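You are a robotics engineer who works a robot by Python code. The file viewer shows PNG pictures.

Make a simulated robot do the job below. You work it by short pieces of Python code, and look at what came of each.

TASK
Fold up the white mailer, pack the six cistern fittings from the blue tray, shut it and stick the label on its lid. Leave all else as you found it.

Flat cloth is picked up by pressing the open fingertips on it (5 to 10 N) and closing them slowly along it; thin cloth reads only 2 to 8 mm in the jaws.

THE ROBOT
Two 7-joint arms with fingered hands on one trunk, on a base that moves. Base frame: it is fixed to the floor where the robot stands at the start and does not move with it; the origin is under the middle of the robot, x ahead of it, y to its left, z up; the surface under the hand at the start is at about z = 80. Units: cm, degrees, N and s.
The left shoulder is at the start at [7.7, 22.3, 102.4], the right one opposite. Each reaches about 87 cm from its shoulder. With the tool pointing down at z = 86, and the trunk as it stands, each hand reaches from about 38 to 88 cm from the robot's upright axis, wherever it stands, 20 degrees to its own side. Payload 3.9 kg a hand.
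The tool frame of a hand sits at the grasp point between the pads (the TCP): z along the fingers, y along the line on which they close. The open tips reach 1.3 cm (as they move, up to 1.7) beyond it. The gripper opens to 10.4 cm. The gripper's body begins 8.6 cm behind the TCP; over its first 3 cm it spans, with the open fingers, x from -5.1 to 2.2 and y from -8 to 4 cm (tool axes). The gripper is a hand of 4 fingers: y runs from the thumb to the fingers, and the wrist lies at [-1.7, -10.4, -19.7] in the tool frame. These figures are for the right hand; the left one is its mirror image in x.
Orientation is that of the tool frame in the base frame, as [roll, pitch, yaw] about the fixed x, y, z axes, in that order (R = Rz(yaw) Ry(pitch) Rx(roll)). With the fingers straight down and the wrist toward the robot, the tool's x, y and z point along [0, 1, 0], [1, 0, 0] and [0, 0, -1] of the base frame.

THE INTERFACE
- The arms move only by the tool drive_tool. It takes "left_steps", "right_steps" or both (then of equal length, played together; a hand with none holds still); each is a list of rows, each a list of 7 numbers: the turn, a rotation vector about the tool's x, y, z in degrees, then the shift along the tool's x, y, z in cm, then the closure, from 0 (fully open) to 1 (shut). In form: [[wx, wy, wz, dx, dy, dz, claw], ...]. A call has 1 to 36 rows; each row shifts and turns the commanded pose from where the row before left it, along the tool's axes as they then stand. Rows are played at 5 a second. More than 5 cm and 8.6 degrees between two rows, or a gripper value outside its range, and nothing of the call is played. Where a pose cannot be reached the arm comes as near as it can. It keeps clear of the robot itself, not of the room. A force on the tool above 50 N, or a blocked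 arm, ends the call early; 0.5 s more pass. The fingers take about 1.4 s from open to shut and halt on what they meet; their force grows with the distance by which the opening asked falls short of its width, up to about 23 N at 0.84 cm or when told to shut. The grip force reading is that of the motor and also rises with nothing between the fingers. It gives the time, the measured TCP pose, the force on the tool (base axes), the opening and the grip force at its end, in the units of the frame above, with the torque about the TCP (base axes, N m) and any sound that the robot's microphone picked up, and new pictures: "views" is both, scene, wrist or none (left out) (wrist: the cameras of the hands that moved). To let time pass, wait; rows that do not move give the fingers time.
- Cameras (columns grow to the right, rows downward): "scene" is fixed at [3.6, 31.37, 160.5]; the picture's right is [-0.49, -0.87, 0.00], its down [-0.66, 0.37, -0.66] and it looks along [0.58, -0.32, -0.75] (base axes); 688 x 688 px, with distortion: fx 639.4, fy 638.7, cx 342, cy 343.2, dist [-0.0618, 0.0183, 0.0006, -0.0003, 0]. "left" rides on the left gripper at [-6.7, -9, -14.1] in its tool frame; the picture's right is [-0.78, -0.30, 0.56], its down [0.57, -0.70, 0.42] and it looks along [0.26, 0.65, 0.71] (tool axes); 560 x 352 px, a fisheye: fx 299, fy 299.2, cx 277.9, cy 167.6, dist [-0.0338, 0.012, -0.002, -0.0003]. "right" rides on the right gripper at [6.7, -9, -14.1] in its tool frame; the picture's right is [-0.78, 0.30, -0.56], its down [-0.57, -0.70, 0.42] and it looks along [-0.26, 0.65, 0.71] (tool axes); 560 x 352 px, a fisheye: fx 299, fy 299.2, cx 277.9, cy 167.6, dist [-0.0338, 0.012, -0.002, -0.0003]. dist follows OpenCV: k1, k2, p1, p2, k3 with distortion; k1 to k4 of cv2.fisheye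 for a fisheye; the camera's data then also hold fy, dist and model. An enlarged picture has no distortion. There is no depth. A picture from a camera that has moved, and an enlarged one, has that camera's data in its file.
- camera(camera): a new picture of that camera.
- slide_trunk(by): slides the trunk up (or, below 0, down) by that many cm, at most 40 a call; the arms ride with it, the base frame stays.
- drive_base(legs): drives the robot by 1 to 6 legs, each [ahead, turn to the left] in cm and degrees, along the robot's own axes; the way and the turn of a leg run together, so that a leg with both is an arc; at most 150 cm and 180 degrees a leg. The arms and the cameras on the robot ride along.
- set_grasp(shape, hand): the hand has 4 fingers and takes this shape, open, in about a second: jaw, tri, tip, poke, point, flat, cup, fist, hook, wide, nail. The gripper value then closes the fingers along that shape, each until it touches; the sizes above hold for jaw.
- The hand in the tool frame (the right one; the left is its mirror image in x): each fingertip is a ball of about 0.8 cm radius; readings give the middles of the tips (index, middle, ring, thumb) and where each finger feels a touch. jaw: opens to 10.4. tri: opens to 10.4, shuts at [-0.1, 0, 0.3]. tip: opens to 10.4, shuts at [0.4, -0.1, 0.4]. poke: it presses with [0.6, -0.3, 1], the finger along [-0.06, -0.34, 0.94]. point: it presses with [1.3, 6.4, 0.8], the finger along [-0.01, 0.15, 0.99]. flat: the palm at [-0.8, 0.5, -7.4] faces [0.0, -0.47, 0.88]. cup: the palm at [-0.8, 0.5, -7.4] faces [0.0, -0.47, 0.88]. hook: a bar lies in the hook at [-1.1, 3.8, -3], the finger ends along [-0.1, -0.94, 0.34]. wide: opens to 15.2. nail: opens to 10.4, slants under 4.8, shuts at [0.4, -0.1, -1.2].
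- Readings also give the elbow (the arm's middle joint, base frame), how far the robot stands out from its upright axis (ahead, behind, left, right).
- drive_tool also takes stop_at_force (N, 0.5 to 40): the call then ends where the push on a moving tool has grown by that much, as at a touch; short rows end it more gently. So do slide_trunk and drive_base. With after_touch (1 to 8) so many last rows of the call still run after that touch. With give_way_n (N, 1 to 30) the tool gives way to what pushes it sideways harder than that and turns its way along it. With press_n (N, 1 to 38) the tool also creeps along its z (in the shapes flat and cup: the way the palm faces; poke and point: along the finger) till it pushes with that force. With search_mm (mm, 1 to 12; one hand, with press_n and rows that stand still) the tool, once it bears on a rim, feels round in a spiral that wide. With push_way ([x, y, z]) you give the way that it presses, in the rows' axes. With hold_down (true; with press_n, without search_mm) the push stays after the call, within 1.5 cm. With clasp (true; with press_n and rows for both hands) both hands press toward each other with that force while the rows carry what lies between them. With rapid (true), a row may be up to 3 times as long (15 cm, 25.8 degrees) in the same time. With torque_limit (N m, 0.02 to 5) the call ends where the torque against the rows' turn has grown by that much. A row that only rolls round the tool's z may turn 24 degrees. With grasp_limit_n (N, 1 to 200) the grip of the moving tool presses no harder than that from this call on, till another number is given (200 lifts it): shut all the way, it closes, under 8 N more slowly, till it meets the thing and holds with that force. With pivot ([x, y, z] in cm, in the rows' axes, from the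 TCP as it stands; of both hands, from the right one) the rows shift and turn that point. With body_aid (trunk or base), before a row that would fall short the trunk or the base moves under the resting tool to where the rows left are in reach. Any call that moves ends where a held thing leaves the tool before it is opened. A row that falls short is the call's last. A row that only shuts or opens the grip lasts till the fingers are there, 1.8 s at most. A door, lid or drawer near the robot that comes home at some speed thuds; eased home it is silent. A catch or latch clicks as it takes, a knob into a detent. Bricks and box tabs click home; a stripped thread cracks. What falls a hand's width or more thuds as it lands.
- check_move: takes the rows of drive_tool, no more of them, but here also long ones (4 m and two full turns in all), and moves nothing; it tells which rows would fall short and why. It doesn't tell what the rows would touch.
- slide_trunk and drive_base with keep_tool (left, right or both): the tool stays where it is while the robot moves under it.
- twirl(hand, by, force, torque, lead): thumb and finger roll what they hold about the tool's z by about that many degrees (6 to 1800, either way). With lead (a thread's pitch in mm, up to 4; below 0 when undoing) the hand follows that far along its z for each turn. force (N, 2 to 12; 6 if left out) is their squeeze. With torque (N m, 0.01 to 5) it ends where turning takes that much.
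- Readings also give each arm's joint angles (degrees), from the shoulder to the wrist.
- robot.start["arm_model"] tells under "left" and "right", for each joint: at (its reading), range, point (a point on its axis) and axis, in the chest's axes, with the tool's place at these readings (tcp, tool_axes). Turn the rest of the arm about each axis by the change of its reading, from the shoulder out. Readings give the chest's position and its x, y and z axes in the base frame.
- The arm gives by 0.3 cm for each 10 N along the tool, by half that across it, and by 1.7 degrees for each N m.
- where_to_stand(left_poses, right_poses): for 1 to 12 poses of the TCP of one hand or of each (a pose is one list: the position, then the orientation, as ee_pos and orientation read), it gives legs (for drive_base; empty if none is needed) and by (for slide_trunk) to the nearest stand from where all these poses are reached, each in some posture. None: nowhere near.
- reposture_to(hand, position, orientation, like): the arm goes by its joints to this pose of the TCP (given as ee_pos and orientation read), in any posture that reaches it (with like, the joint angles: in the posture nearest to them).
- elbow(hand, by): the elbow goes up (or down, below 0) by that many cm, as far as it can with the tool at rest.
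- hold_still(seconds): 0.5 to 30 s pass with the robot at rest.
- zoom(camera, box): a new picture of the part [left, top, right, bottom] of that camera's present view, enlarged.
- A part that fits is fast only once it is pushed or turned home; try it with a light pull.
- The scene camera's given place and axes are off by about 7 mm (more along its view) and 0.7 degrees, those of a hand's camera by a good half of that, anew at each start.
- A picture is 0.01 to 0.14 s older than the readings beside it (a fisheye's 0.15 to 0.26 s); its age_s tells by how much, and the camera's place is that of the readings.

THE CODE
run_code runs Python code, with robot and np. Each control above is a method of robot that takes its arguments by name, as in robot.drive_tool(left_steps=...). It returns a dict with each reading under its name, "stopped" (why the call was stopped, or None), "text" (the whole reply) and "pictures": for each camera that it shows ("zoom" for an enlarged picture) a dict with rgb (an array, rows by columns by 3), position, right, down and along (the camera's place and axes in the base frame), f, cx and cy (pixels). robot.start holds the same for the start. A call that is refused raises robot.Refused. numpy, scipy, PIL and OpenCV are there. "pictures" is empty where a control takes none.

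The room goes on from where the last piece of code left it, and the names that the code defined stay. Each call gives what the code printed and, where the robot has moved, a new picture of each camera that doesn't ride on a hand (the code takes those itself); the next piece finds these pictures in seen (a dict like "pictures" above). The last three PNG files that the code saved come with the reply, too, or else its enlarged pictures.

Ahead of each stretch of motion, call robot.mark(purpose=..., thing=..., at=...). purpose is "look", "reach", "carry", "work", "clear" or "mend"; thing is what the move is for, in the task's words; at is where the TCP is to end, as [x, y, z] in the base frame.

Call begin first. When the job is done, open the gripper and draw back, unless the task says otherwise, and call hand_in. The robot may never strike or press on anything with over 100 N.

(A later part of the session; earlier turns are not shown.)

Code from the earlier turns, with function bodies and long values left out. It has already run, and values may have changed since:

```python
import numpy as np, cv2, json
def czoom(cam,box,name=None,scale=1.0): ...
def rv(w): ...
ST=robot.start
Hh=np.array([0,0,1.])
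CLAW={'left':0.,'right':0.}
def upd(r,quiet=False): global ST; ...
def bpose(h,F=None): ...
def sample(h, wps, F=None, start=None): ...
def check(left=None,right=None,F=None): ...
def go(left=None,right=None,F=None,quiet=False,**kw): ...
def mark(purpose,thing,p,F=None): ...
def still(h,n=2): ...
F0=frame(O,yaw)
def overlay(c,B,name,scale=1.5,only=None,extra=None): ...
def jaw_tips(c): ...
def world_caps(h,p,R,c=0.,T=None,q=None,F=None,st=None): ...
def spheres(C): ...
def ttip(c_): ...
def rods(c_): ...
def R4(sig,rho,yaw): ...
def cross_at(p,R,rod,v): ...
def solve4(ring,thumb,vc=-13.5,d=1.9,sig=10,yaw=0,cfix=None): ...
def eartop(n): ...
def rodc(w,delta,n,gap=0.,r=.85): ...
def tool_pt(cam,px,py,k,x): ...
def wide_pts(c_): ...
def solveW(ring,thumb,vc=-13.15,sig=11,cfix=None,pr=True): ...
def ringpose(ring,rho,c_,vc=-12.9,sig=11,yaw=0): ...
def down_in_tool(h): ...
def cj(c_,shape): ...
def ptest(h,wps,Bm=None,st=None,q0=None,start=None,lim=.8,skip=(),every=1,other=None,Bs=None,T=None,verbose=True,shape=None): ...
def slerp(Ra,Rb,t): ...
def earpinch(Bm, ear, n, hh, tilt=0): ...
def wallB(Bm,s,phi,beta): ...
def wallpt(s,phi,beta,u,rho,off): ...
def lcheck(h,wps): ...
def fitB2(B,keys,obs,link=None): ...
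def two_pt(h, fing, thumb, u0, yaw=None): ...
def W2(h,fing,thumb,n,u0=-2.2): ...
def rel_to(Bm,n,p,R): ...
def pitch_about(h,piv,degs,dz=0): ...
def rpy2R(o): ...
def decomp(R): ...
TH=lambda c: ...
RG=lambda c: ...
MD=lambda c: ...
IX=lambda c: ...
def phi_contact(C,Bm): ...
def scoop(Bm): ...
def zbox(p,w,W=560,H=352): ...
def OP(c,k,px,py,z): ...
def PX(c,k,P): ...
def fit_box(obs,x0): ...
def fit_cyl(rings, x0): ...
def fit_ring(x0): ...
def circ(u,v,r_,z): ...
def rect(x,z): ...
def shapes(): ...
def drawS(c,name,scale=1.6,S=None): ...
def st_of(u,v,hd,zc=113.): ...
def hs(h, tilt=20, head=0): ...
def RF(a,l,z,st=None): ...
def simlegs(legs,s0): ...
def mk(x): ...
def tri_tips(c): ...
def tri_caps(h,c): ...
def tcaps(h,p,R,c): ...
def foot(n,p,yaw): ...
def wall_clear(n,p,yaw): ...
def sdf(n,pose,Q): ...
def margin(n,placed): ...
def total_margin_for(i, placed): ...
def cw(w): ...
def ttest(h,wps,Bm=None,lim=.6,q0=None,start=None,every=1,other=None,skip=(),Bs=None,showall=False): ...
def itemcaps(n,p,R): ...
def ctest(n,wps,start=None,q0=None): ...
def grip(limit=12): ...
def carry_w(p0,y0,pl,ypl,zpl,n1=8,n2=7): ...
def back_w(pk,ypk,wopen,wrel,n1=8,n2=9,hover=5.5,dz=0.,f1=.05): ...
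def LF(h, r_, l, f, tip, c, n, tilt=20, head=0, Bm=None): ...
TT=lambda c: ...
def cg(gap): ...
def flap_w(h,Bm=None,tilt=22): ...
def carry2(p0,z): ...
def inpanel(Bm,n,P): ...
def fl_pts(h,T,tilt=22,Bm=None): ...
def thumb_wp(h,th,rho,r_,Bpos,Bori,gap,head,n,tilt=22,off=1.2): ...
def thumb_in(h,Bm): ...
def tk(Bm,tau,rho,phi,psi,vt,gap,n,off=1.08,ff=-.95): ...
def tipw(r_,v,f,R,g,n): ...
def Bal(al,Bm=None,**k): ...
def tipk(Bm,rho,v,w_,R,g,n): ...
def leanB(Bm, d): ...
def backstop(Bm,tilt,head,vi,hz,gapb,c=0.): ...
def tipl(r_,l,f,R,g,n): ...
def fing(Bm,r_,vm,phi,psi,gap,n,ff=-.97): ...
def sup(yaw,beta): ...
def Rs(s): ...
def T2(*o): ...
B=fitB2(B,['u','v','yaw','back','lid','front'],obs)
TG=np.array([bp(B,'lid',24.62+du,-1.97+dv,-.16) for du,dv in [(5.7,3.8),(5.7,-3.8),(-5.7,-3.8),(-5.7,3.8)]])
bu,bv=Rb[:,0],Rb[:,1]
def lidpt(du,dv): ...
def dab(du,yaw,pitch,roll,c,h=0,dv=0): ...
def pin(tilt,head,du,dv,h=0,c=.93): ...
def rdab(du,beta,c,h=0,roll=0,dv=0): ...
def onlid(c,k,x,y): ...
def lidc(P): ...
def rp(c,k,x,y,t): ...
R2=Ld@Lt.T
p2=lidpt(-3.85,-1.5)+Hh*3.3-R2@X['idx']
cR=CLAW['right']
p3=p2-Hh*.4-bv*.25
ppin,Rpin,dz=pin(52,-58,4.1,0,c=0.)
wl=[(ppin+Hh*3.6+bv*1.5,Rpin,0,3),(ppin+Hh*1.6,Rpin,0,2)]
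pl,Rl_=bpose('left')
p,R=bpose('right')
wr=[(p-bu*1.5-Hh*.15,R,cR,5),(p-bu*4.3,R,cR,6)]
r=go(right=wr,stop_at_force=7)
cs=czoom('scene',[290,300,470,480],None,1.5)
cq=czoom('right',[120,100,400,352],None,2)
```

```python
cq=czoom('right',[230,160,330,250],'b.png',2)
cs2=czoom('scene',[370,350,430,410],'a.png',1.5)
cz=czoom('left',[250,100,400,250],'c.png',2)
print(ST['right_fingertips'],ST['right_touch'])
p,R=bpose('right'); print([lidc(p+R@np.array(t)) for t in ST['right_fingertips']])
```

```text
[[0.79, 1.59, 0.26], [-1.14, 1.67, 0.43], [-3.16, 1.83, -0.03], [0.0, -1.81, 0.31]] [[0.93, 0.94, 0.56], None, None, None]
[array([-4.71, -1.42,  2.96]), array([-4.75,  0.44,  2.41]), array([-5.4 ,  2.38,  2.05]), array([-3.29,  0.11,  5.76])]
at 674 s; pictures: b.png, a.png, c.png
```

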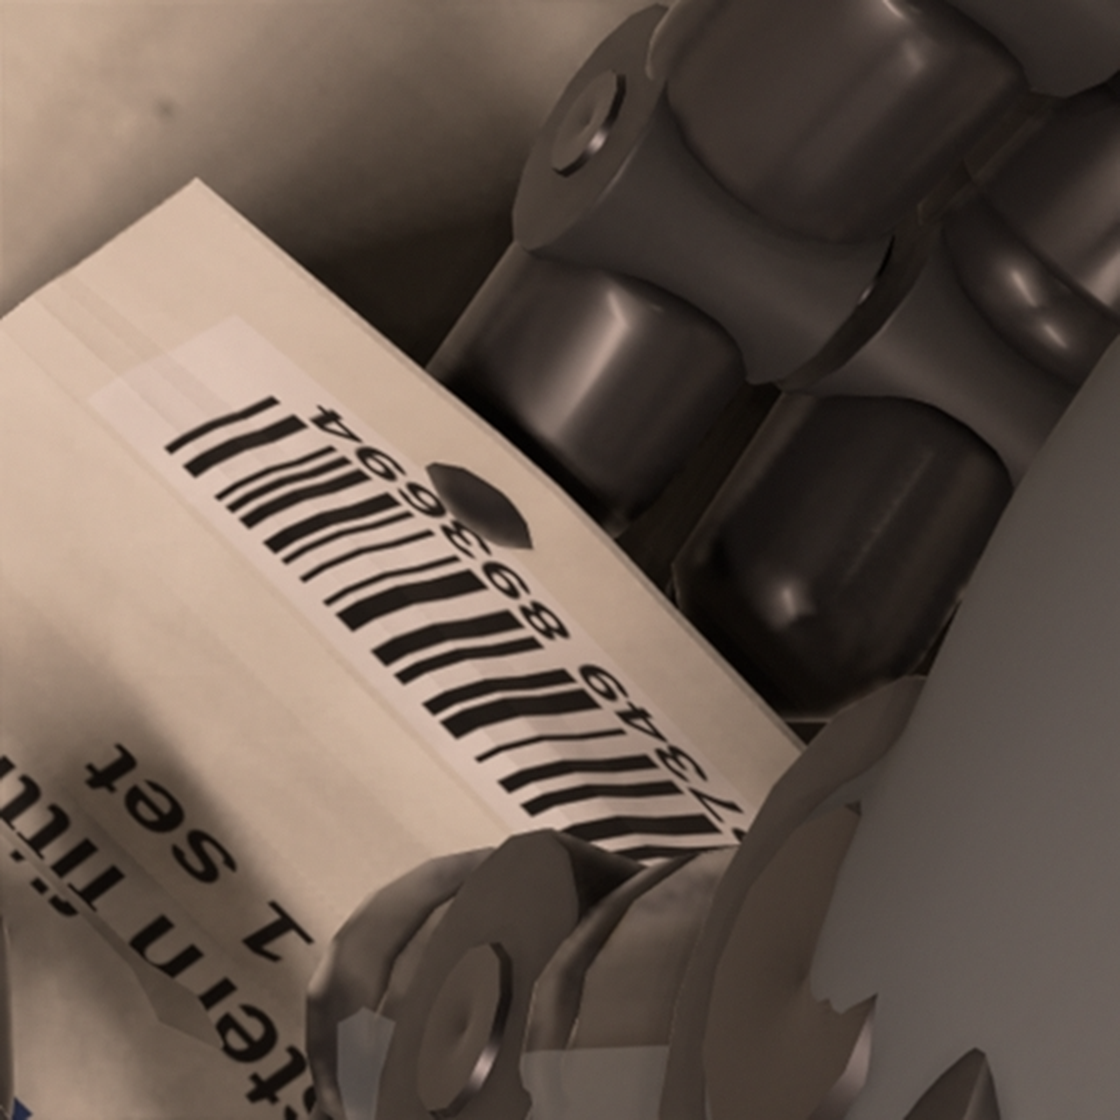

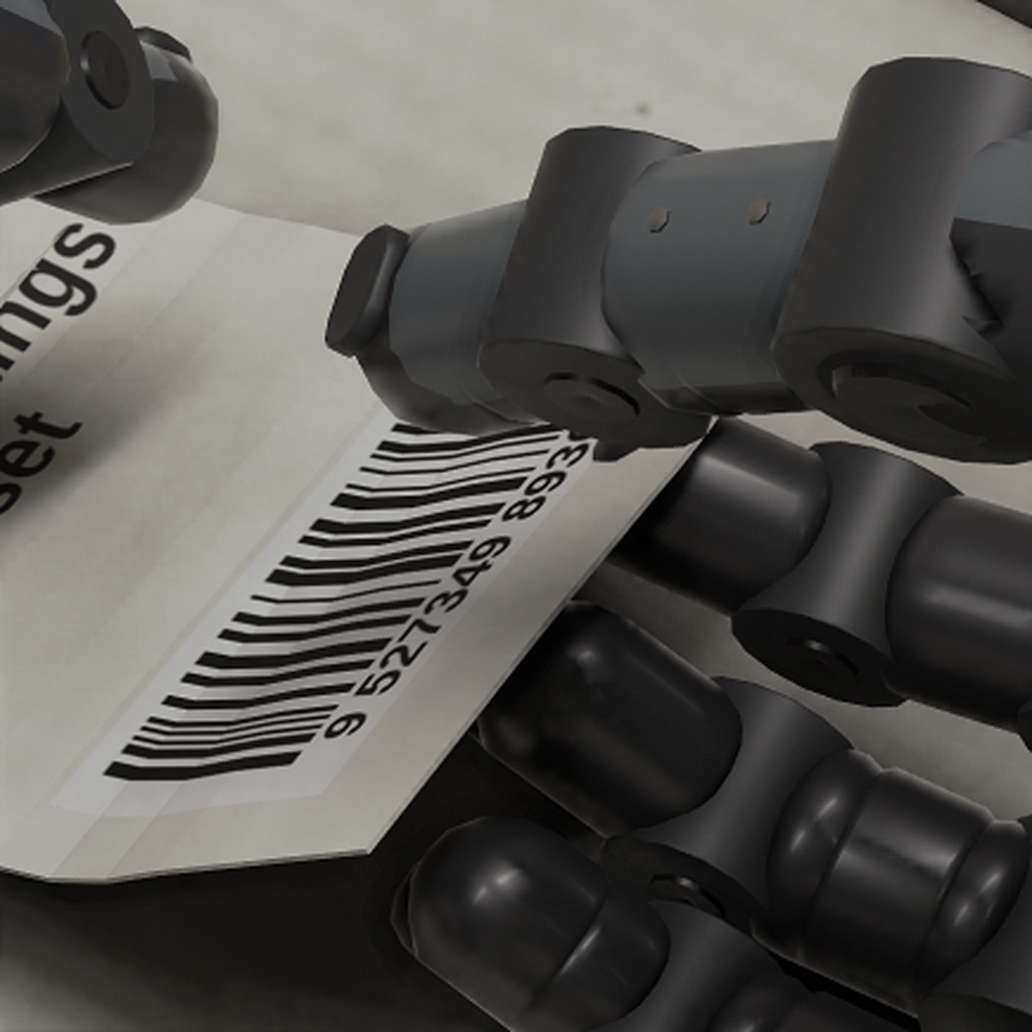

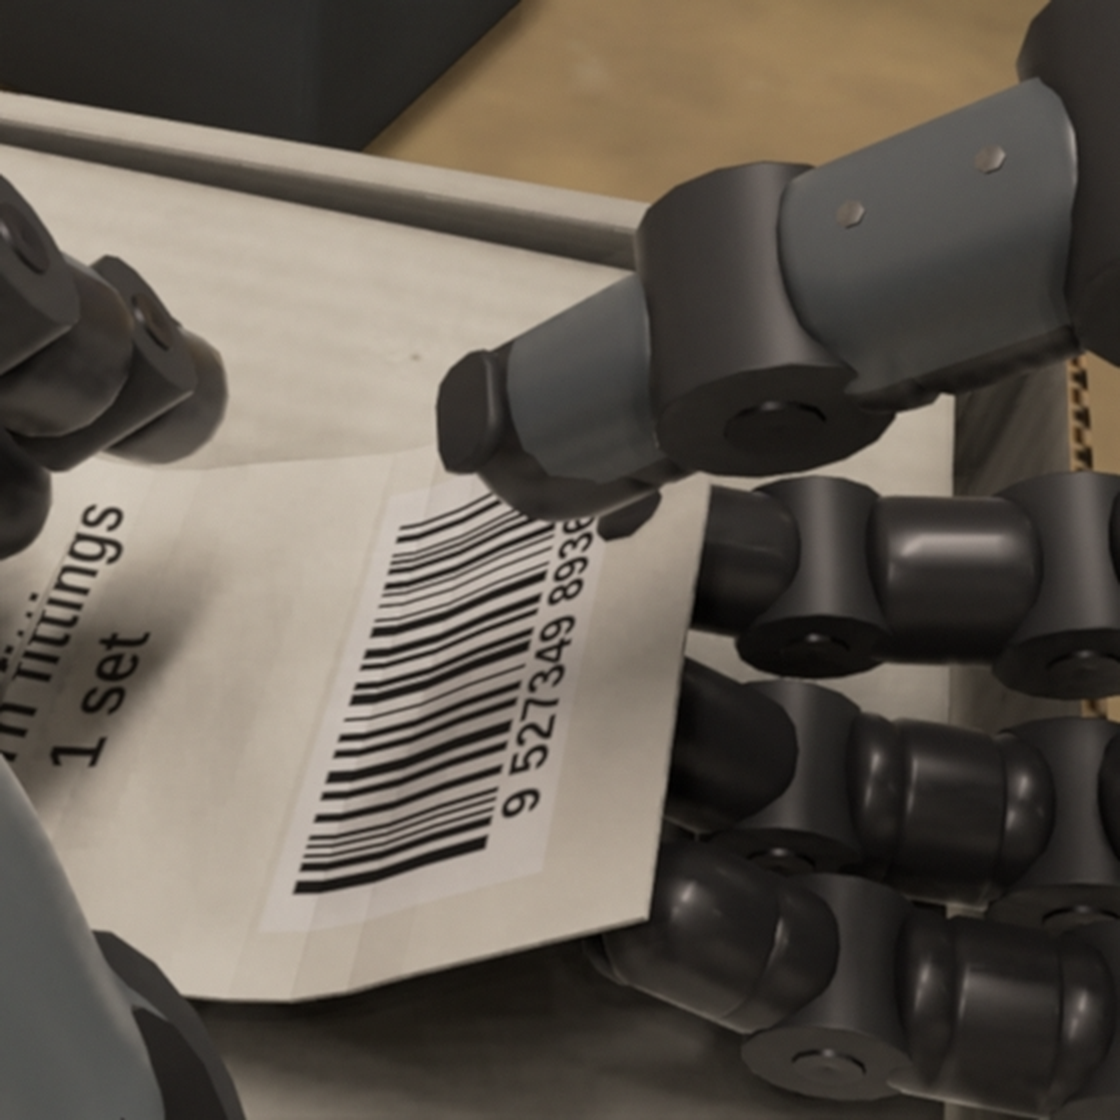

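```python
import inspect
print(B); print(TG)
print({k:(v if not isinstance(v,dict) else list(v.keys())) for k,v in ST.items()} if isinstance(ST,dict) else ST)
c=czoom('scene',[290,300,470,480],'s.png',1)
```

```text
{'u': np.float64(2.561404279990027), 'v': np.float64(-2.4351928284161373), 'yaw': np.float64(16.489453084774848), 'z': 0, 'roll': 0, 'pitch': 0, 'front': np.float64(84.34202878516766), 'back': np.float64(86.45661182003298), 'lid': np.float64(94.61179823939781), 'tuck': 88, 'efL': 90.0, 'ebL': np.float64(86.78542579495237), 'sideL': 90, 'stripL': 90.0, 'inL': 90.0, 'dustL': 101, 'efR': 90, 'ebR': 90, 'sideR': 90, 'stripR': 90.0, 'inR': 90.0, 'dustR': 89, 'betaL': np.float64(63.172200029931126), 'betaR': np.float64(17.742397645305157)}
[[-2.96303588 -2.16200798 87.79181478]
 [-0.80586068 -9.44943518 87.79181478]
 [10.12337968 -6.21423493 88.00438137]
 [ 7.96620448  1.07319227 88.00438137]]
{'stopped': "stopped in row 5 (right hand): the force on the tool changed by as much as was asked; the commanded pose now lies on the row's line, as far along as the tool got", 'text': "time_s: 673.8\nleft_ee_pos: [48.5, 2.1, 90.73]\nleft_orientation: [177.8, 37.7, 57.6]\nleft_force: [-2.4, -1.3, 10.6]\nleft_still pressing with: 12\nleft_torque: [-0.1, -0.69, 0.01]\nleft_grip_width: 10.29\nleft_finger_force: 0.1\nleft_shape: jaw\nleft_fingertips: [[-1.2, 5.59, 0.44], [1.15, 5.93, 0.41], [3.55, 6.09, -0.04], [-0.01, -6.01, 0.16]]\nleft_touch: [-, -, [3.94, 6.67, 0.65], -]\nleft_joint angles: [91.4, 60.7, -116.7, 84.7, -2.4, 48.8, 123.2]\nleft_elbow: [14.67, 22.55, 119.45]\nright_ee_pos: [47.48, -2.81, 92.13]\nright_orientation: [-115.0, -12.1, -58.3]\nright_force: [0.8, -1.0, 0.7]\nright_torque: [-0.02, 0.02, -0.01]\nright_grip_width: 2.04\nright_finger_force: 0.1\nright_shape: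 jaw\nright_fingertips: [[0.79, 1.59, 0.26], [-1.14, 1.67, 0.43], [-3.16, 1.83, -0.03], [0.0, -1.81, 0.31]]\nright_touch: [[0.93, 0.94, 0.56], -, -, -]\nright_joint angles: [108.0, 35.9, -104.2, 124.2, 68.3, -74.4, -74.7]\nright_elbow: [45.4, -34.21, 124.97]\nright joints allow a turn about the tool's z of: [250.0, -80.0]\ntrunk travel left (down, up): [-58.1, 35.9]\nrobot x, y, heading: [2.11, -26.48, 24.5]\nstands out: [63.3, 23.7, 47.1, 32.8]\nchest position: [2.01, -26.26, 112.84]\nchest axes: [[0.9091, 0.4166, 0.0014], [-0.4166, 0.9091, -0.0002], [-0.0013, -0.0004, 1.0]]\nstopped in row 5 (right hand): the force on the tool changed by as much as was asked; the commanded pose now lies on the row's line, as far along as the tool got", 'time_s': 673.8, 'left_ee_pos': [48.5, 2.1, 90.73], 'left_orientation': [177.8, 37.7, 57.6], 'left_force': [-2.4, -1.3, 10.6], 'left_torque': [-0.1, -0.69, 0.01], 'left_grip_width': 10.29, 'left_finger_force': 0.1, 'left_shape': 'jaw', 'left_fingertips': [[-1.2, 5.59, 0.44], [1.15, 5.93, 0.41], [3.55, 6.09, -0.04], [-0.01, -6.01, 0.16]], 'left_joint angles': [91.4, 60.7, -116.7, 84.7, -2.4, 48.8, 123.2], 'left_elbow': [14.67, 22.55, 119.45], 'right_ee_pos': [47.48, -2.81, 92.13], 'right_orientation': [-115.0, -12.1, -58.3], 'right_force': [0.8, -1.0, 0.7], 'right_torque': [-0.02, 0.02, -0.01], 'right_grip_width': 2.04, 'right_finger_force': 0.1, 'right_shape': 'jaw', 'right_fingertips': [[0.79, 1.59, 0.26], [-1.14, 1.67, 0.43], [-3.16, 1.83, -0.03], [0.0, -1.81, 0.31]], 'right_joint angles': [108.0, 35.9, -104.2, 124.2, 68.3, -74.4, -74.7], 'right_elbow': [45.4, -34.21, 124.97], 'trunk travel left (down, up)': [-58.1, 35.9], 'robot x, y, heading': [2.11, -26.48, 24.5], 'stands out': [63.3, 23.7, 47.1, 32.8], 'chest position': [2.01, -26.26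, 112.84], 'chest axes': [[0.9091, 0.4166, 0.0014], [-0.4166, 0.9091, -0.0002], [-0.0013, -0.0004, 1.0]], 'pictures': ['scene', 'right', 'left'], 'arm_model': ['left', 'right'], "left joints allow a turn about the tool's z of": [70.0, -40.0], "right joints allow a turn about the tool's z of": [250.0, -80.0], 'left_touch': [None, None, [3.94, 6.67, 0.65], None], 'stopped in row 7 (left hand)': "the force on the tool changed by as much as was asked; the commanded pose now lies on the row's line, as far along as the tool got", 'left_mean force': [-2.25, 0.17, 9.49], 'left_still pressing with': 12, 'right_mean force': [1.1, 0.55, -0.85], 'right_touch': [[0.93, 0.94, 0.56], None, None, None], 'right_still pressing with': 12, 'heard': 'click, click', 'stopped in row 7 (right hand)': "the force on the tool changed by as much as was asked; the commanded pose now lies on the row's line, as far along as the tool got", 'stopped in row 4 (left hand)': 'the held thing left the tool; the commanded pose is now the measured one', 'stopped in row 5 (left hand)': 'the held thing left the tool; the commanded pose is now the measured one', 'stopped in row 5 (right hand)': "the force on the tool changed by as much as was asked; the commanded pose now lies on the row's line, as far along as the tool got"}
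at 674 s; pictures: s.png
```

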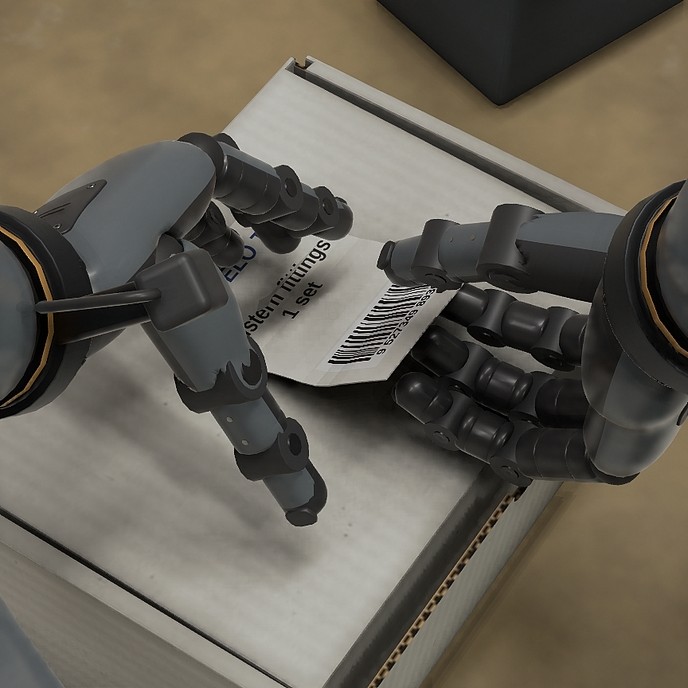

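```python
cl=czoom('left',[100,0,460,352],'l.png',1)
cr=czoom('right',[100,0,460,352],'r.png',1)
c=czoom('scene',[230,200,550,520],'s.png',1)
print(bpose('left'),bpose('right'),CLAW)
for h in ['left','right']:
    p,R=bpose(h); T=np.array(ST[h+'_fingertips'])@R.T+p
    print(h,[lidc(t) for t in T])
```

```text
(array([ 1.33012816, -1.07738113, 90.73      ]), array([[ 0.53933085,  0.7471486 , -0.38844717],
       [ 0.57892739, -0.66396267, -0.47328285],
       [-0.61152704,  0.03037334, -0.79064034]])) (array([-0.57340435, -5.71689231, 92.13      ]), array([[ 0.35244374, -0.3257307 ,  0.87731575],
       [-0.91205453, -0.32954166,  0.24404677],
       [ 0.20961856, -0.88617256, -0.41322905]])) {'left': 0.0, 'right': 0.8173}
left [array([ 0.7 , -1.76,  3.37]), array([ 2.47, -1.09,  1.93]), array([ 4.4 , -0.11,  0.79]), array([-4.49,  8.66,  2.6 ])]
right [array([-4.71, -1.42,  2.96]), array([-4.75,  0.44,  2.41]), array([-5.4 ,  2.38,  2.05]), array([-3.29,  0.11,  5.76])]
at 674 s; pictures: l.png, r.png, s.png
```

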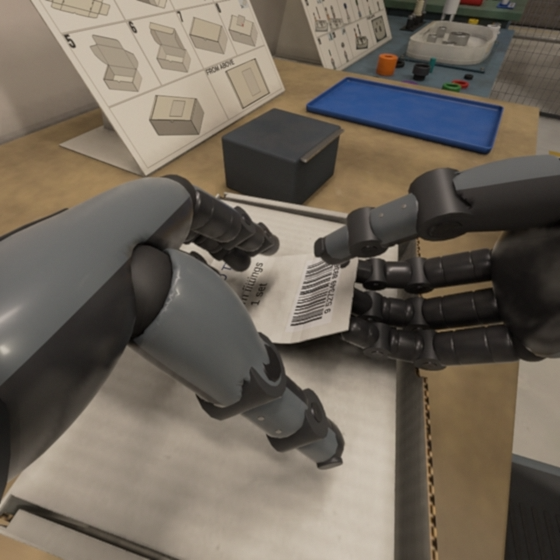

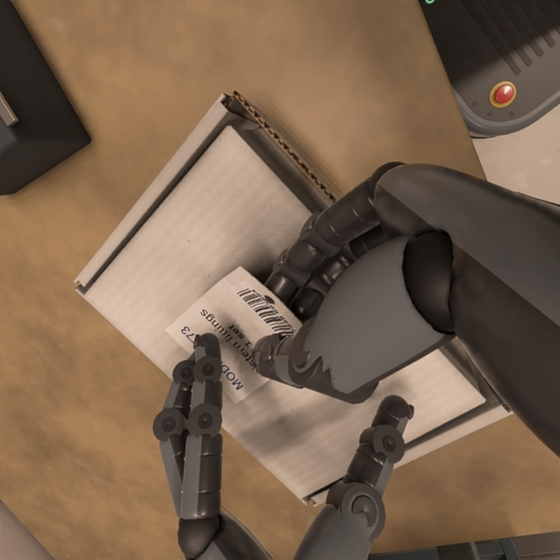

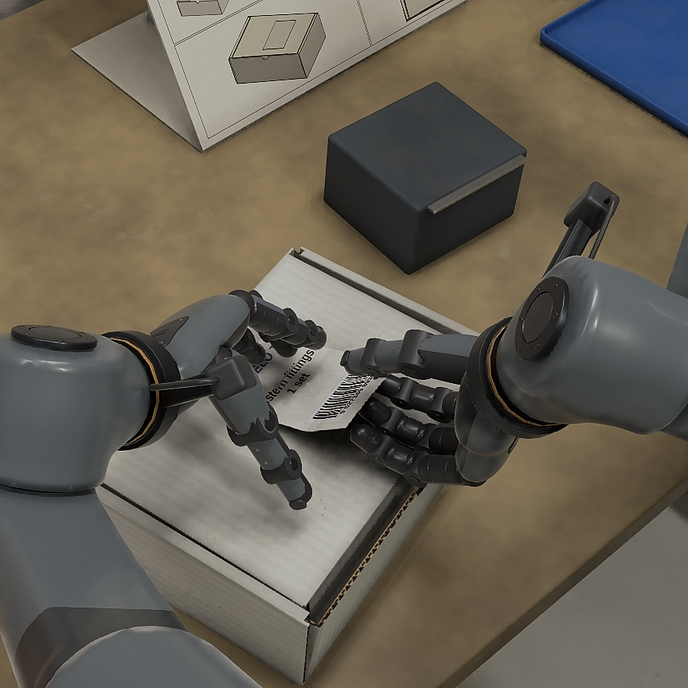

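```python
pl,Rl=bpose('left')
mark('work','label',pl)
r=robot.drive_tool(left_steps=still('left',3),press_n=17,push_way=down_in_tool('left'),hold_down=True); upd(r)
p,R=bpose('right')
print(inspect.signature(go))
tgt=p-bu*3.6
mark('clear','label',tgt)
r=go(right=[(tgt,R,CLAW['right'],12)],stop_at_force=15)
cr=czoom('right',[100,0,460,352],'r.png',1)
cl=czoom('left',[200,100,460,300],'l.png',1)
c=czoom('scene',[290,300,470,480],'s.png',1)
```

```text
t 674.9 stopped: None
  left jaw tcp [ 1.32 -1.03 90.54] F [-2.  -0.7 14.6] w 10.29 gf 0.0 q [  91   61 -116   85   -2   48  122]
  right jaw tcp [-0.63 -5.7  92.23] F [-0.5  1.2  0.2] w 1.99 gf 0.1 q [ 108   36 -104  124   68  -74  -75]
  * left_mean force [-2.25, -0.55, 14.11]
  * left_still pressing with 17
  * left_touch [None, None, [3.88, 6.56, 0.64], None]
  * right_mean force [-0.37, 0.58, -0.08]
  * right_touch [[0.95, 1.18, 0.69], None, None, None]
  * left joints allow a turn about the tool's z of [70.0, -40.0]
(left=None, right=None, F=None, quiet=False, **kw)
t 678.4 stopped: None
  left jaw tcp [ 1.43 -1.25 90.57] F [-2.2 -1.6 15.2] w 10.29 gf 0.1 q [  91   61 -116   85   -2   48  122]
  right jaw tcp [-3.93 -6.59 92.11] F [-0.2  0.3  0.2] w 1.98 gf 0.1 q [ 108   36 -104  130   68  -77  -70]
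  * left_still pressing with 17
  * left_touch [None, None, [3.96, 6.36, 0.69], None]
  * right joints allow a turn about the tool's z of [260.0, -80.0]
at 678 s; pictures: scene, r.png, l.png, s.png
```

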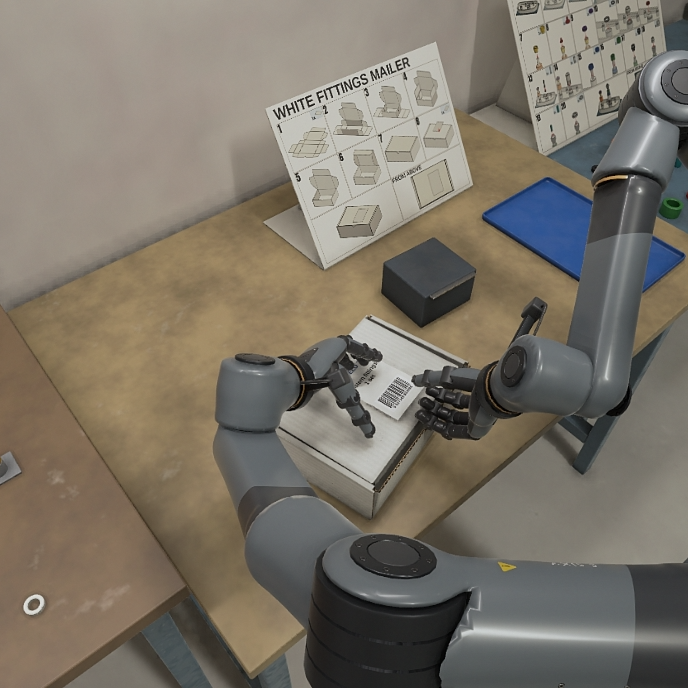

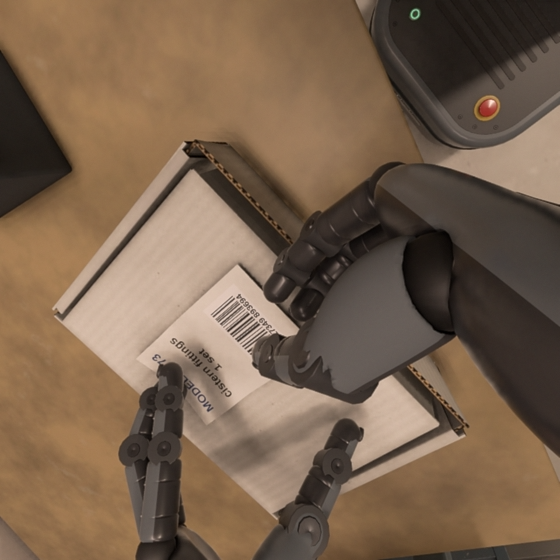

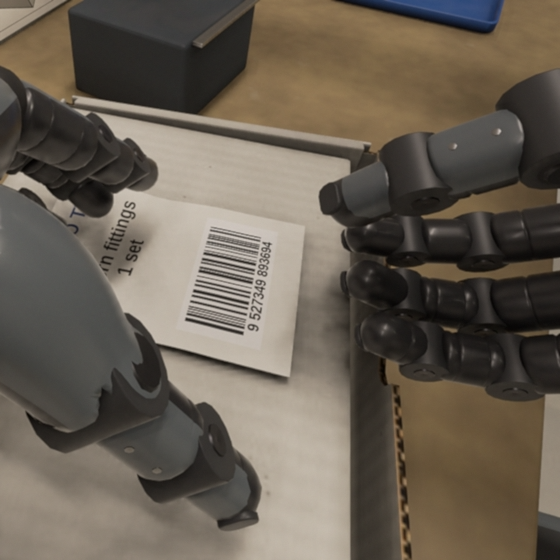

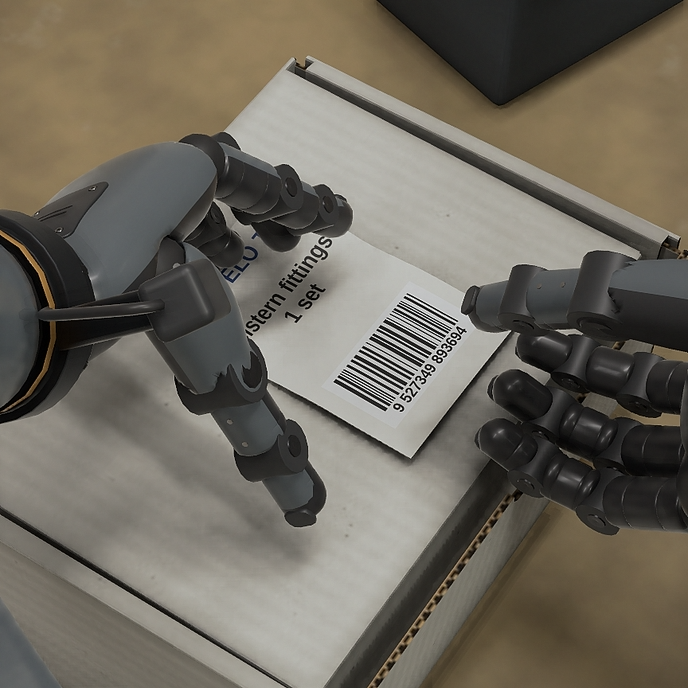

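```python
c=czoom('scene',[260,290,500,530],'s0.png',1)
overlay(c,B,'s.png',1.5,only=['lid','front','back','sideL','sideR'],extra=TG)
cr=czoom('right',[100,0,460,352],'r0.png',1)
overlay(cr,B,'r.png',1.6,only=['lid','front','back','sideL','sideR'],extra=TG)
```

```text
at 678 s; pictures: s.png, r0.png, r.png
```

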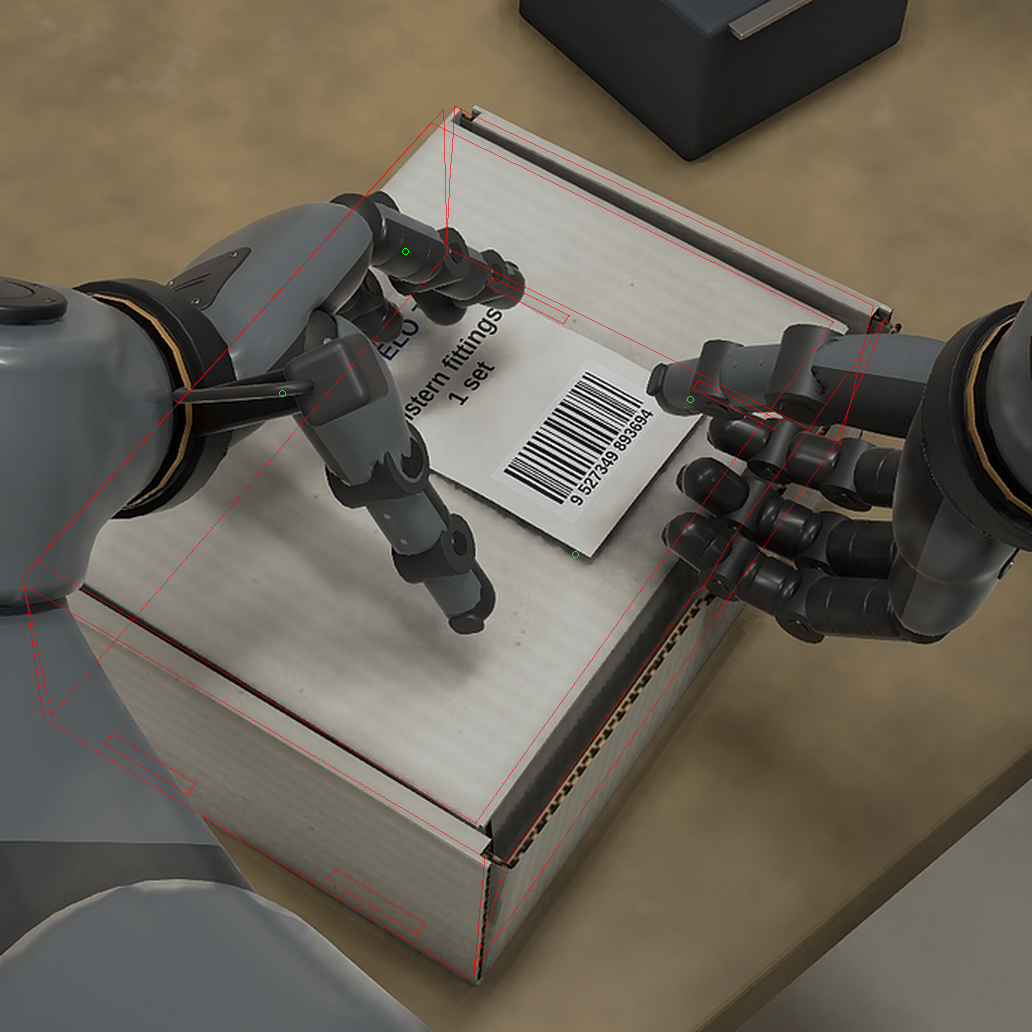

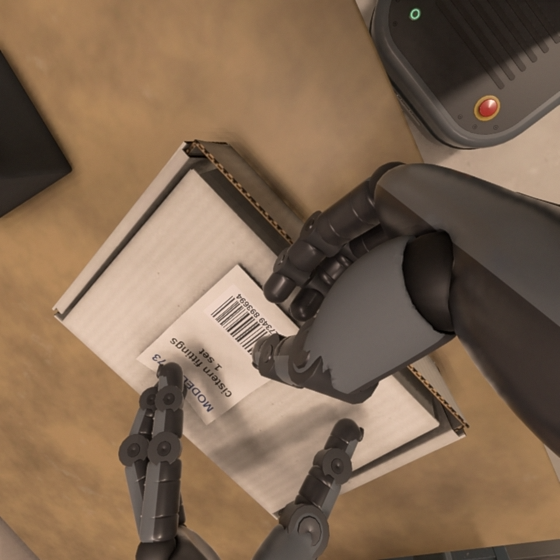

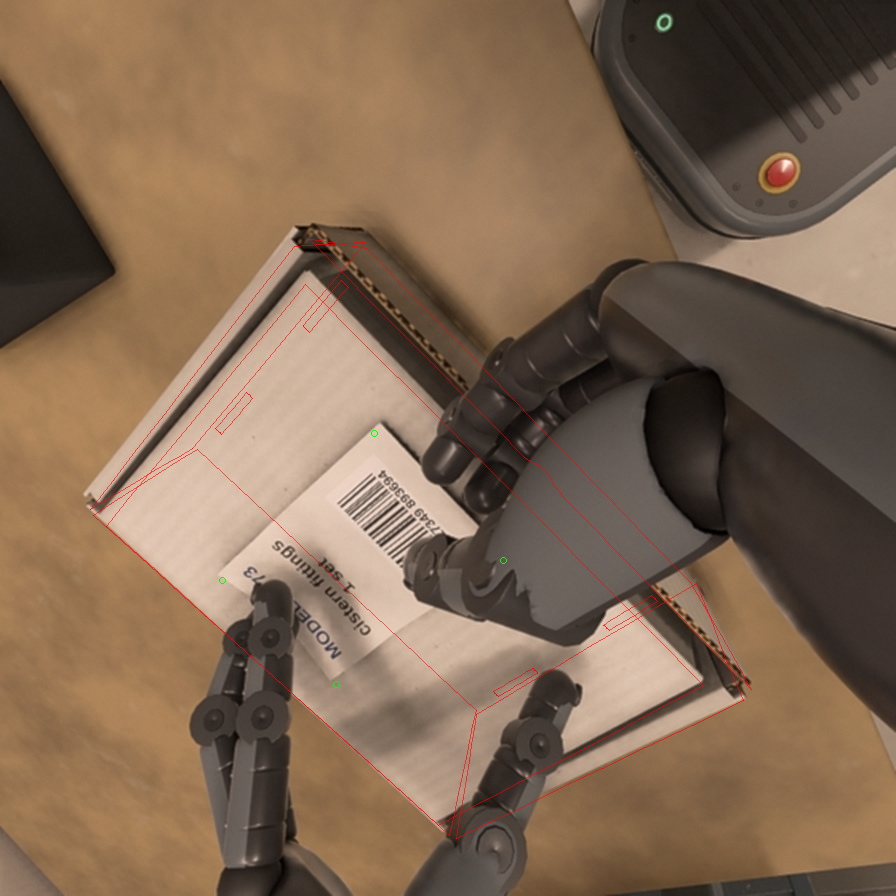

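```python
obs=[(c,1.5,'lid',32.7,11.72,481,825),(c,1.5,'front',-16.28,12.5,511,865),(c,1.5,'sideL',-8.55,12.8,478,985),
     (cr,1.6,'lid',32.7,-11.72,311,270),(cr,1.6,'lid',32.7,11.72,702,683),(cr,1.6,'back',16.2,-12.5,91,510),(cr,1.6,'front',-16.28,-12.5,313,229),(c,1.5,'back',16.2,-12.5,460,108)]
B2=fitB2(B,['u','v','yaw'],obs)
B=B2
Rb=rv(np.array([0,0,np.radians(B['yaw'])])); bu=Rb[:,0]; bv=Rb[:,1]
TG=np.array([lidpt(a,b) for a,b in [(-5.7,3.8),(-5.7,-3.8),(5.7,-3.8),(5.7,3.8)]])
overlay(cr,B,'r.png',1.6,only=['lid','front','back'],extra=TG)
print('label corners', onlid(cr,1.6,381,424), onlid(cr,1.6,220,576), onlid(cr,1.6,335,680), onlid(c,1.5,591,556))
```

```text
{'u': 2.32, 'v': -2.69, 'yaw': 15.77} res [0.8 1.3 2.4 2.7 2.3 2.6 1.9 1.1]
label corners [-5.88 -3.79] [ 5.9  -3.81] [5.76 3.82] [-5.88  3.71]
at 678 s; pictures: r.png
```

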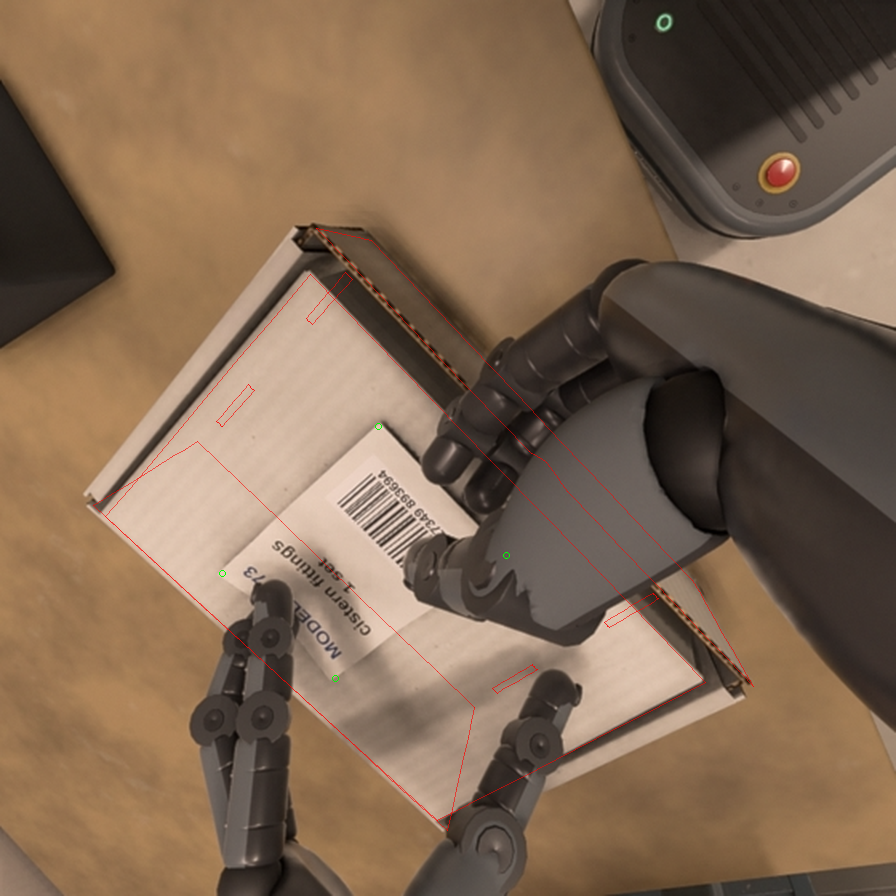

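```python
for cc in [.6,.7,.8]:
  for roll in [-10,-7,-4,0,4,7,10]:
    p,R,dz=rdab(0,50,cc,0,roll); T=jaw_tips(cc)@R.T+p
    print(cc,roll,np.round(dz,2),[tuple(lidc(t)[:2]) for t in T[:3]])
pl,Rl=bpose('left')
Lw=[(pl+Hh*3,Rl,0,3),(np.array([-4,17,101.]),Rl,0,8)]
ttest('left',Lw,lim=.6)
p0,R0,_=rdab(-3.8,50,.7,2.0)
ttest('right',[(p0,R0,.7,6),(rdab(-3.8,50,.7,0)[0],R0,.7,2),(rdab(0,50,.7,0)[0],R0,.7,2),(rdab(3.8,50,.7,0)[0],R0,.7,2)],lim=.8,showall=True)
```

```text
0.6 -10 [0.45 0.06 0.   4.04] [(np.float64(-0.01), np.float64(-1.98)), (np.float64(0.02), np.float64(-0.0)), (np.float64(-0.24), np.float64(2.1))]
0.6 -7 [0.28 0.   0.05 3.95] [(np.float64(-0.01), np.float64(-2.0)), (np.float64(0.02), np.float64(-0.0)), (np.float64(-0.24), np.float64(2.1))]
0.6 -4 [0.18 0.   0.16 3.91] [(np.float64(-0.01), np.float64(-2.01)), (np.float64(0.02), np.float64(-0.0)), (np.float64(-0.24), np.float64(2.1))]
0.6 0 [0.04 0.   0.31 3.84] [(np.float64(-0.02), np.float64(-2.02)), (np.float64(0.02), np.float64(-0.0)), (np.float64(-0.24), np.float64(2.08))]
0.6 4 [0.   0.1  0.55 3.86] [(np.float64(-0.02), np.float64(-2.02)), (np.float64(0.02), np.float64(-0.0)), (np.float64(-0.23), np.float64(2.05))]
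0.6 7 [0.   0.21 0.77 3.89] [(np.float64(-0.02), np.float64(-2.01)), (np.float64(0.02), np.float64(-0.0)), (np.float64(-0.23), np.float64(2.03))]
0.6 10 [0.   0.31 0.98 3.9 ] [(np.float64(-0.02), np.float64(-2.0)), (np.float64(0.02), np.float64(-0.0)), (np.float64(-0.22), np.float64(2.0))]
0.7 -10 [0.43 0.05 0.   3.36] [(np.float64(-0.01), np.float64(-1.93)), (np.float64(0.02), np.float64(-0.0)), (np.float64(-0.24), np.float64(2.05))]
0.7 -7 [0.28 0.   0.06 3.28] [(np.float64(-0.01), np.float64(-1.95)), (np.float64(0.02), np.float64(-0.0)), (np.float64(-0.24), np.float64(2.05))]
0.7 -4 [0.18 0.   0.16 3.23] [(np.float64(-0.01), np.float64(-1.96)), (np.float64(0.02), np.float64(-0.0)), (np.float64(-0.24), np.float64(2.05))]
0.7 0 [0.04 0.   0.31 3.16] [(np.float64(-0.02), np.float64(-1.97)), (np.float64(0.02), np.float64(-0.0)), (np.float64(-0.24), np.float64(2.03))]
0.7 4 [0.   0.1  0.55 3.18] [(np.float64(-0.02), np.float64(-1.97)), (np.float64(0.02), np.float64(-0.0)), (np.float64(-0.23), np.float64(2.0))]
0.7 7 [0.   0.2  0.75 3.21] [(np.float64(-0.02), np.float64(-1.96)), (np.float64(0.02), np.float64(-0.0)), (np.float64(-0.23), np.float64(1.98))]
0.7 10 [0.   0.3  0.96 3.23] [(np.float64(-0.02), np.float64(-1.95)), (np.float64(0.02), np.float64(-0.0)), (np.float64(-0.22), np.float64(1.95))]
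0.8 -10 [0.41 0.04 0.   2.68] [(np.float64(-0.01), np.float64(-1.88)), (np.float64(0.02), np.float64(-0.0)), (np.float64(-0.24), np.float64(2.0))]
0.8 -7 [0.27 0.   0.06 2.6 ] [(np.float64(-0.01), np.float64(-1.9)), (np.float64(0.02), np.float64(-0.0)), (np.float64(-0.24), np.float64(2.0))]
0.8 -4 [0.17 0.   0.17 2.56] [(np.float64(-0.01), np.float64(-1.91)), (np.float64(0.02), np.float64(-0.0)), (np.float64(-0.24), np.float64(2.0))]
0.8 0 [0.04 0.   0.31 2.48] [(np.float64(-0.02), np.float64(-1.92)), (np.float64(0.02), np.float64(-0.0)), (np.float64(-0.24), np.float64(1.98))]
0.8 4 [0.   0.1  0.54 2.5 ] [(np.float64(-0.02), np.float64(-1.92)), (np.float64(0.02), np.float64(-0.0)), (np.float64(-0.23), np.float64(1.95))]
0.8 7 [0.   0.2  0.74 2.53] [(np.float64(-0.02), np.float64(-1.91)), (np.float64(0.02), np.float64(-0.0)), (np.float64(-0.23), np.float64(1.93))]
0.8 10 [0.   0.3  0.94 2.55] [(np.float64(-0.02), np.float64(-1.9)), (np.float64(0.02), np.float64(-0.0)), (np.float64(-0.22), np.float64(1.9))]
rows 11 end q [ 80  81 -94  75 -19  78 128] max dq 5
0 [-3.3 -6.5 92.2] [ 107   37 -101  128   71  -76  -73]  | 
1 [-2.2 -6.4 92.2] [105  39 -98 125  77 -75 -79]  | 
2 [-1.  -6.3 92.3] [103  41 -95 120  84 -73 -85]  | 
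3 [ 0.2 -6.2 92.4] [101  42 -92 115  91 -73 -91]  | 
4 [ 1.1 -6.2 92.5] [100  42 -90 111  96 -74 -95]  | 
5 [ 1.5 -6.1 92.5] [100  42 -89 109  98 -74 -96]  | 
6 [ 1.5 -6.1 91.5] [ 99  41 -90 109  97 -74 -96]  | 
7 [ 1.5 -6.1 90.5] [ 97  41 -90 109  96 -73 -96]  | midT/lid:0.1 idxT/lid:0.1 ringT/lid:0.4
8 [ 2.8 -5.8 90.5] [ 97  40 -90 106  96 -74 -98]  | midT/lid:0.1 idxT/lid:0.1 ringT/lid:0.4
9 [ 5.1 -5.1 90.6] [  96   38  -89  100   97  -74 -102]  | midT/lid:0.1 idxT/lid:0.1 ringT/lid:0.4
10 [ 6.9 -4.6 90.6] [  96   36  -89   95   97  -75 -105]  | midT/lid:0.1 idxT/lid:0.1 ringT/lid:0.4
11 [ 8.8 -4.1 90.6] [  96   34  -88   90   97  -76 -108]  | midT/lid:0.1 idxT/lid:0.1 ringT/lid:0.4
rows 12 end q [  96   34  -88   90   97  -76 -108] max dq 7
at 678 s; pictures: none, as the robot has not moved
```

```python
pl,Rl=bpose('left'); pr,Rr=bpose('right')
cD=.65
pa,Ra,_=rdab(3.8,50,cD,2.5,4); pb,_,_=rdab(3.8,50,cD,.45,4)
Lw=[(pl+Hh*3,Rl,0,3),(np.array([-4,17,101.]),Rl,0,8)]
Rw=[(pr+Hh*1.5,slerp(Rr,Ra,.15),CLAW['right'],3),(pa,Ra,cD,8),(pb,Ra,cD,3)]
ttest('right',Rw,lim=.5)
# hand-to-hand clearance along the way
PL=sample('left',Lw,F0); PR=sample('right',Rw,F0)
for i in range(len(PR)):
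    a=PL[min(i,len(PL)-1)]; b=PR[i]
    CL=world_caps('left',a[0],a[1],a[2],None,np.array(ST['left_joint angles'])); CR=world_caps('right',b[0],b[1],b[2],None,np.array(ST['right_joint angles']))
    S1,_=spheres(CL[:-2]); S2,_=spheres(CR[:-2])
    print(i,round(float((np.linalg.norm(S1[:,None,:3]-S2[None,:,:3],axis=2)-S1[:,None,3]-S2[None,:,3]).min()),1),end='; ')
check(Lw,Rw)
```

```text
rows 14 end q [  94   37  -86   91   97  -74 -109] max dq 7
0 5.8; 1 5.8; 2 5.9; 3 5.6; 4 4.0; 5 3.8; 6 5.8; 7 8.2; 8 9.8; 9 11.8; 10 13.1; 11 13.2; 12 13.3; 13 13.4; left 14 rows; max step 3.53 max turn 0.0
right 14 rows; max step 2.42 max turn 4.4
every row is in reach
left fingertips at the last pose, as now bent (base frame): [[44.4, 15.0, 101.0], [45.6, 16.4, 99.6], [46.8, 18.2, 98.4], [35.0, 22.0, 100.4]]
right fingertips at the last pose, as now bent (base frame): [[55.9, -0.7, 89.9], [55.1, 1.0, 90.0], [53.9, 2.7, 90.4], [58.0, 1.1, 92.3]]
at 678 s; pictures: scene
```

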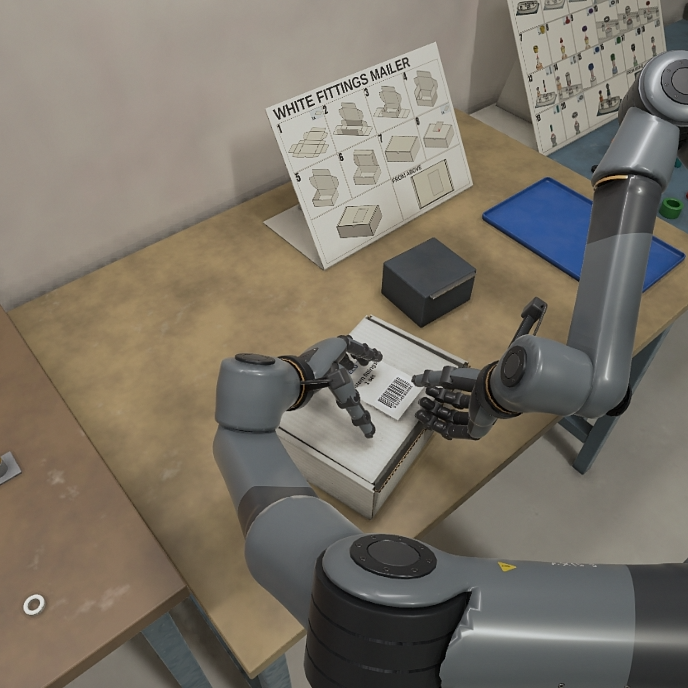

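```python
mark('reach','label',pb)
r=go(Lw,Rw)
def rock(deg,n=4,pre=2,post=2):
    p,R=bpose('right'); ax=R.T@bu*deg/n; z=[0,0,0,0,0,0,CLAW['right']]
    return [z]*pre+[[*map(float,ax),0,0,0,CLAW['right']]]*n+[z]*post
piv=[float(x) for x in ST['right_fingertips'][1]]
p,R=bpose('right'); print([lidc(t) for t in np.array(ST['right_fingertips'])@R.T+p])
mark('work','label',p-Hh*.45)
r=robot.drive_tool(right_steps=still('right',3),press_n=10,push_way=down_in_tool('right')); upd(r)
p,R=bpose('right'); print([lidc(t) for t in np.array(ST['right_fingertips'])@R.T+p])
c=czoom('scene',[290,300,470,480],'s.png',1)
```

```text
t 682.2 stopped: None
  left jaw tcp [ -3.79  17.02 100.5 ] F [-0.7 -0.3  0. ] w 10.29 gf 0.1 q [  97   79 -119   76   -9   76  123]
  right jaw tcp [ 8.85 -4.17 91.14] F [ 0.2 -0.  -0.2] w 3.67 gf 0.0 q [  98   37  -90   92  101  -71 -109]
  * left joints allow a turn about the tool's z of [50.0, -40.0]
  * right joints allow a turn about the tool's z of [220.0, -140.0]
[array([ 3.64, -2.  ,  1.18]), array([ 3.68, -0.02,  1.36]), array([3.46, 2.11, 1.68]), array([ 7.77, -1.35,  4.61])]
t 683.3 stopped: None
  left jaw tcp [ -3.75  16.97 100.53] F [-0.4  0.1  0.4] w 10.29 gf 0.1 q [  97   79 -119   76   -9   76  123]
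  right jaw tcp [ 8.85 -4.21 90.6 ] F [-1.5 -1.6  8.7] w 3.55 gf 0.0 q [  97   37  -91   92  100  -70 -109]
  * left_mean force [-0.09, -0.01, -0.14]
  * right_mean force [-0.67, -0.83, 4.76]
  * right_touch [[1.24, 2.56, 1.35], [-1.12, 4.23, 0.09], None, None]
  * right joints allow a turn about the tool's z of [210.0, -140.0]
[array([ 3.85, -2.05,  0.69]), array([ 3.84, -0.05,  0.93]), array([3.44, 2.08, 1.15]), array([ 7.75, -1.4 ,  4.06])]
at 683 s; pictures: scene, s.png
```

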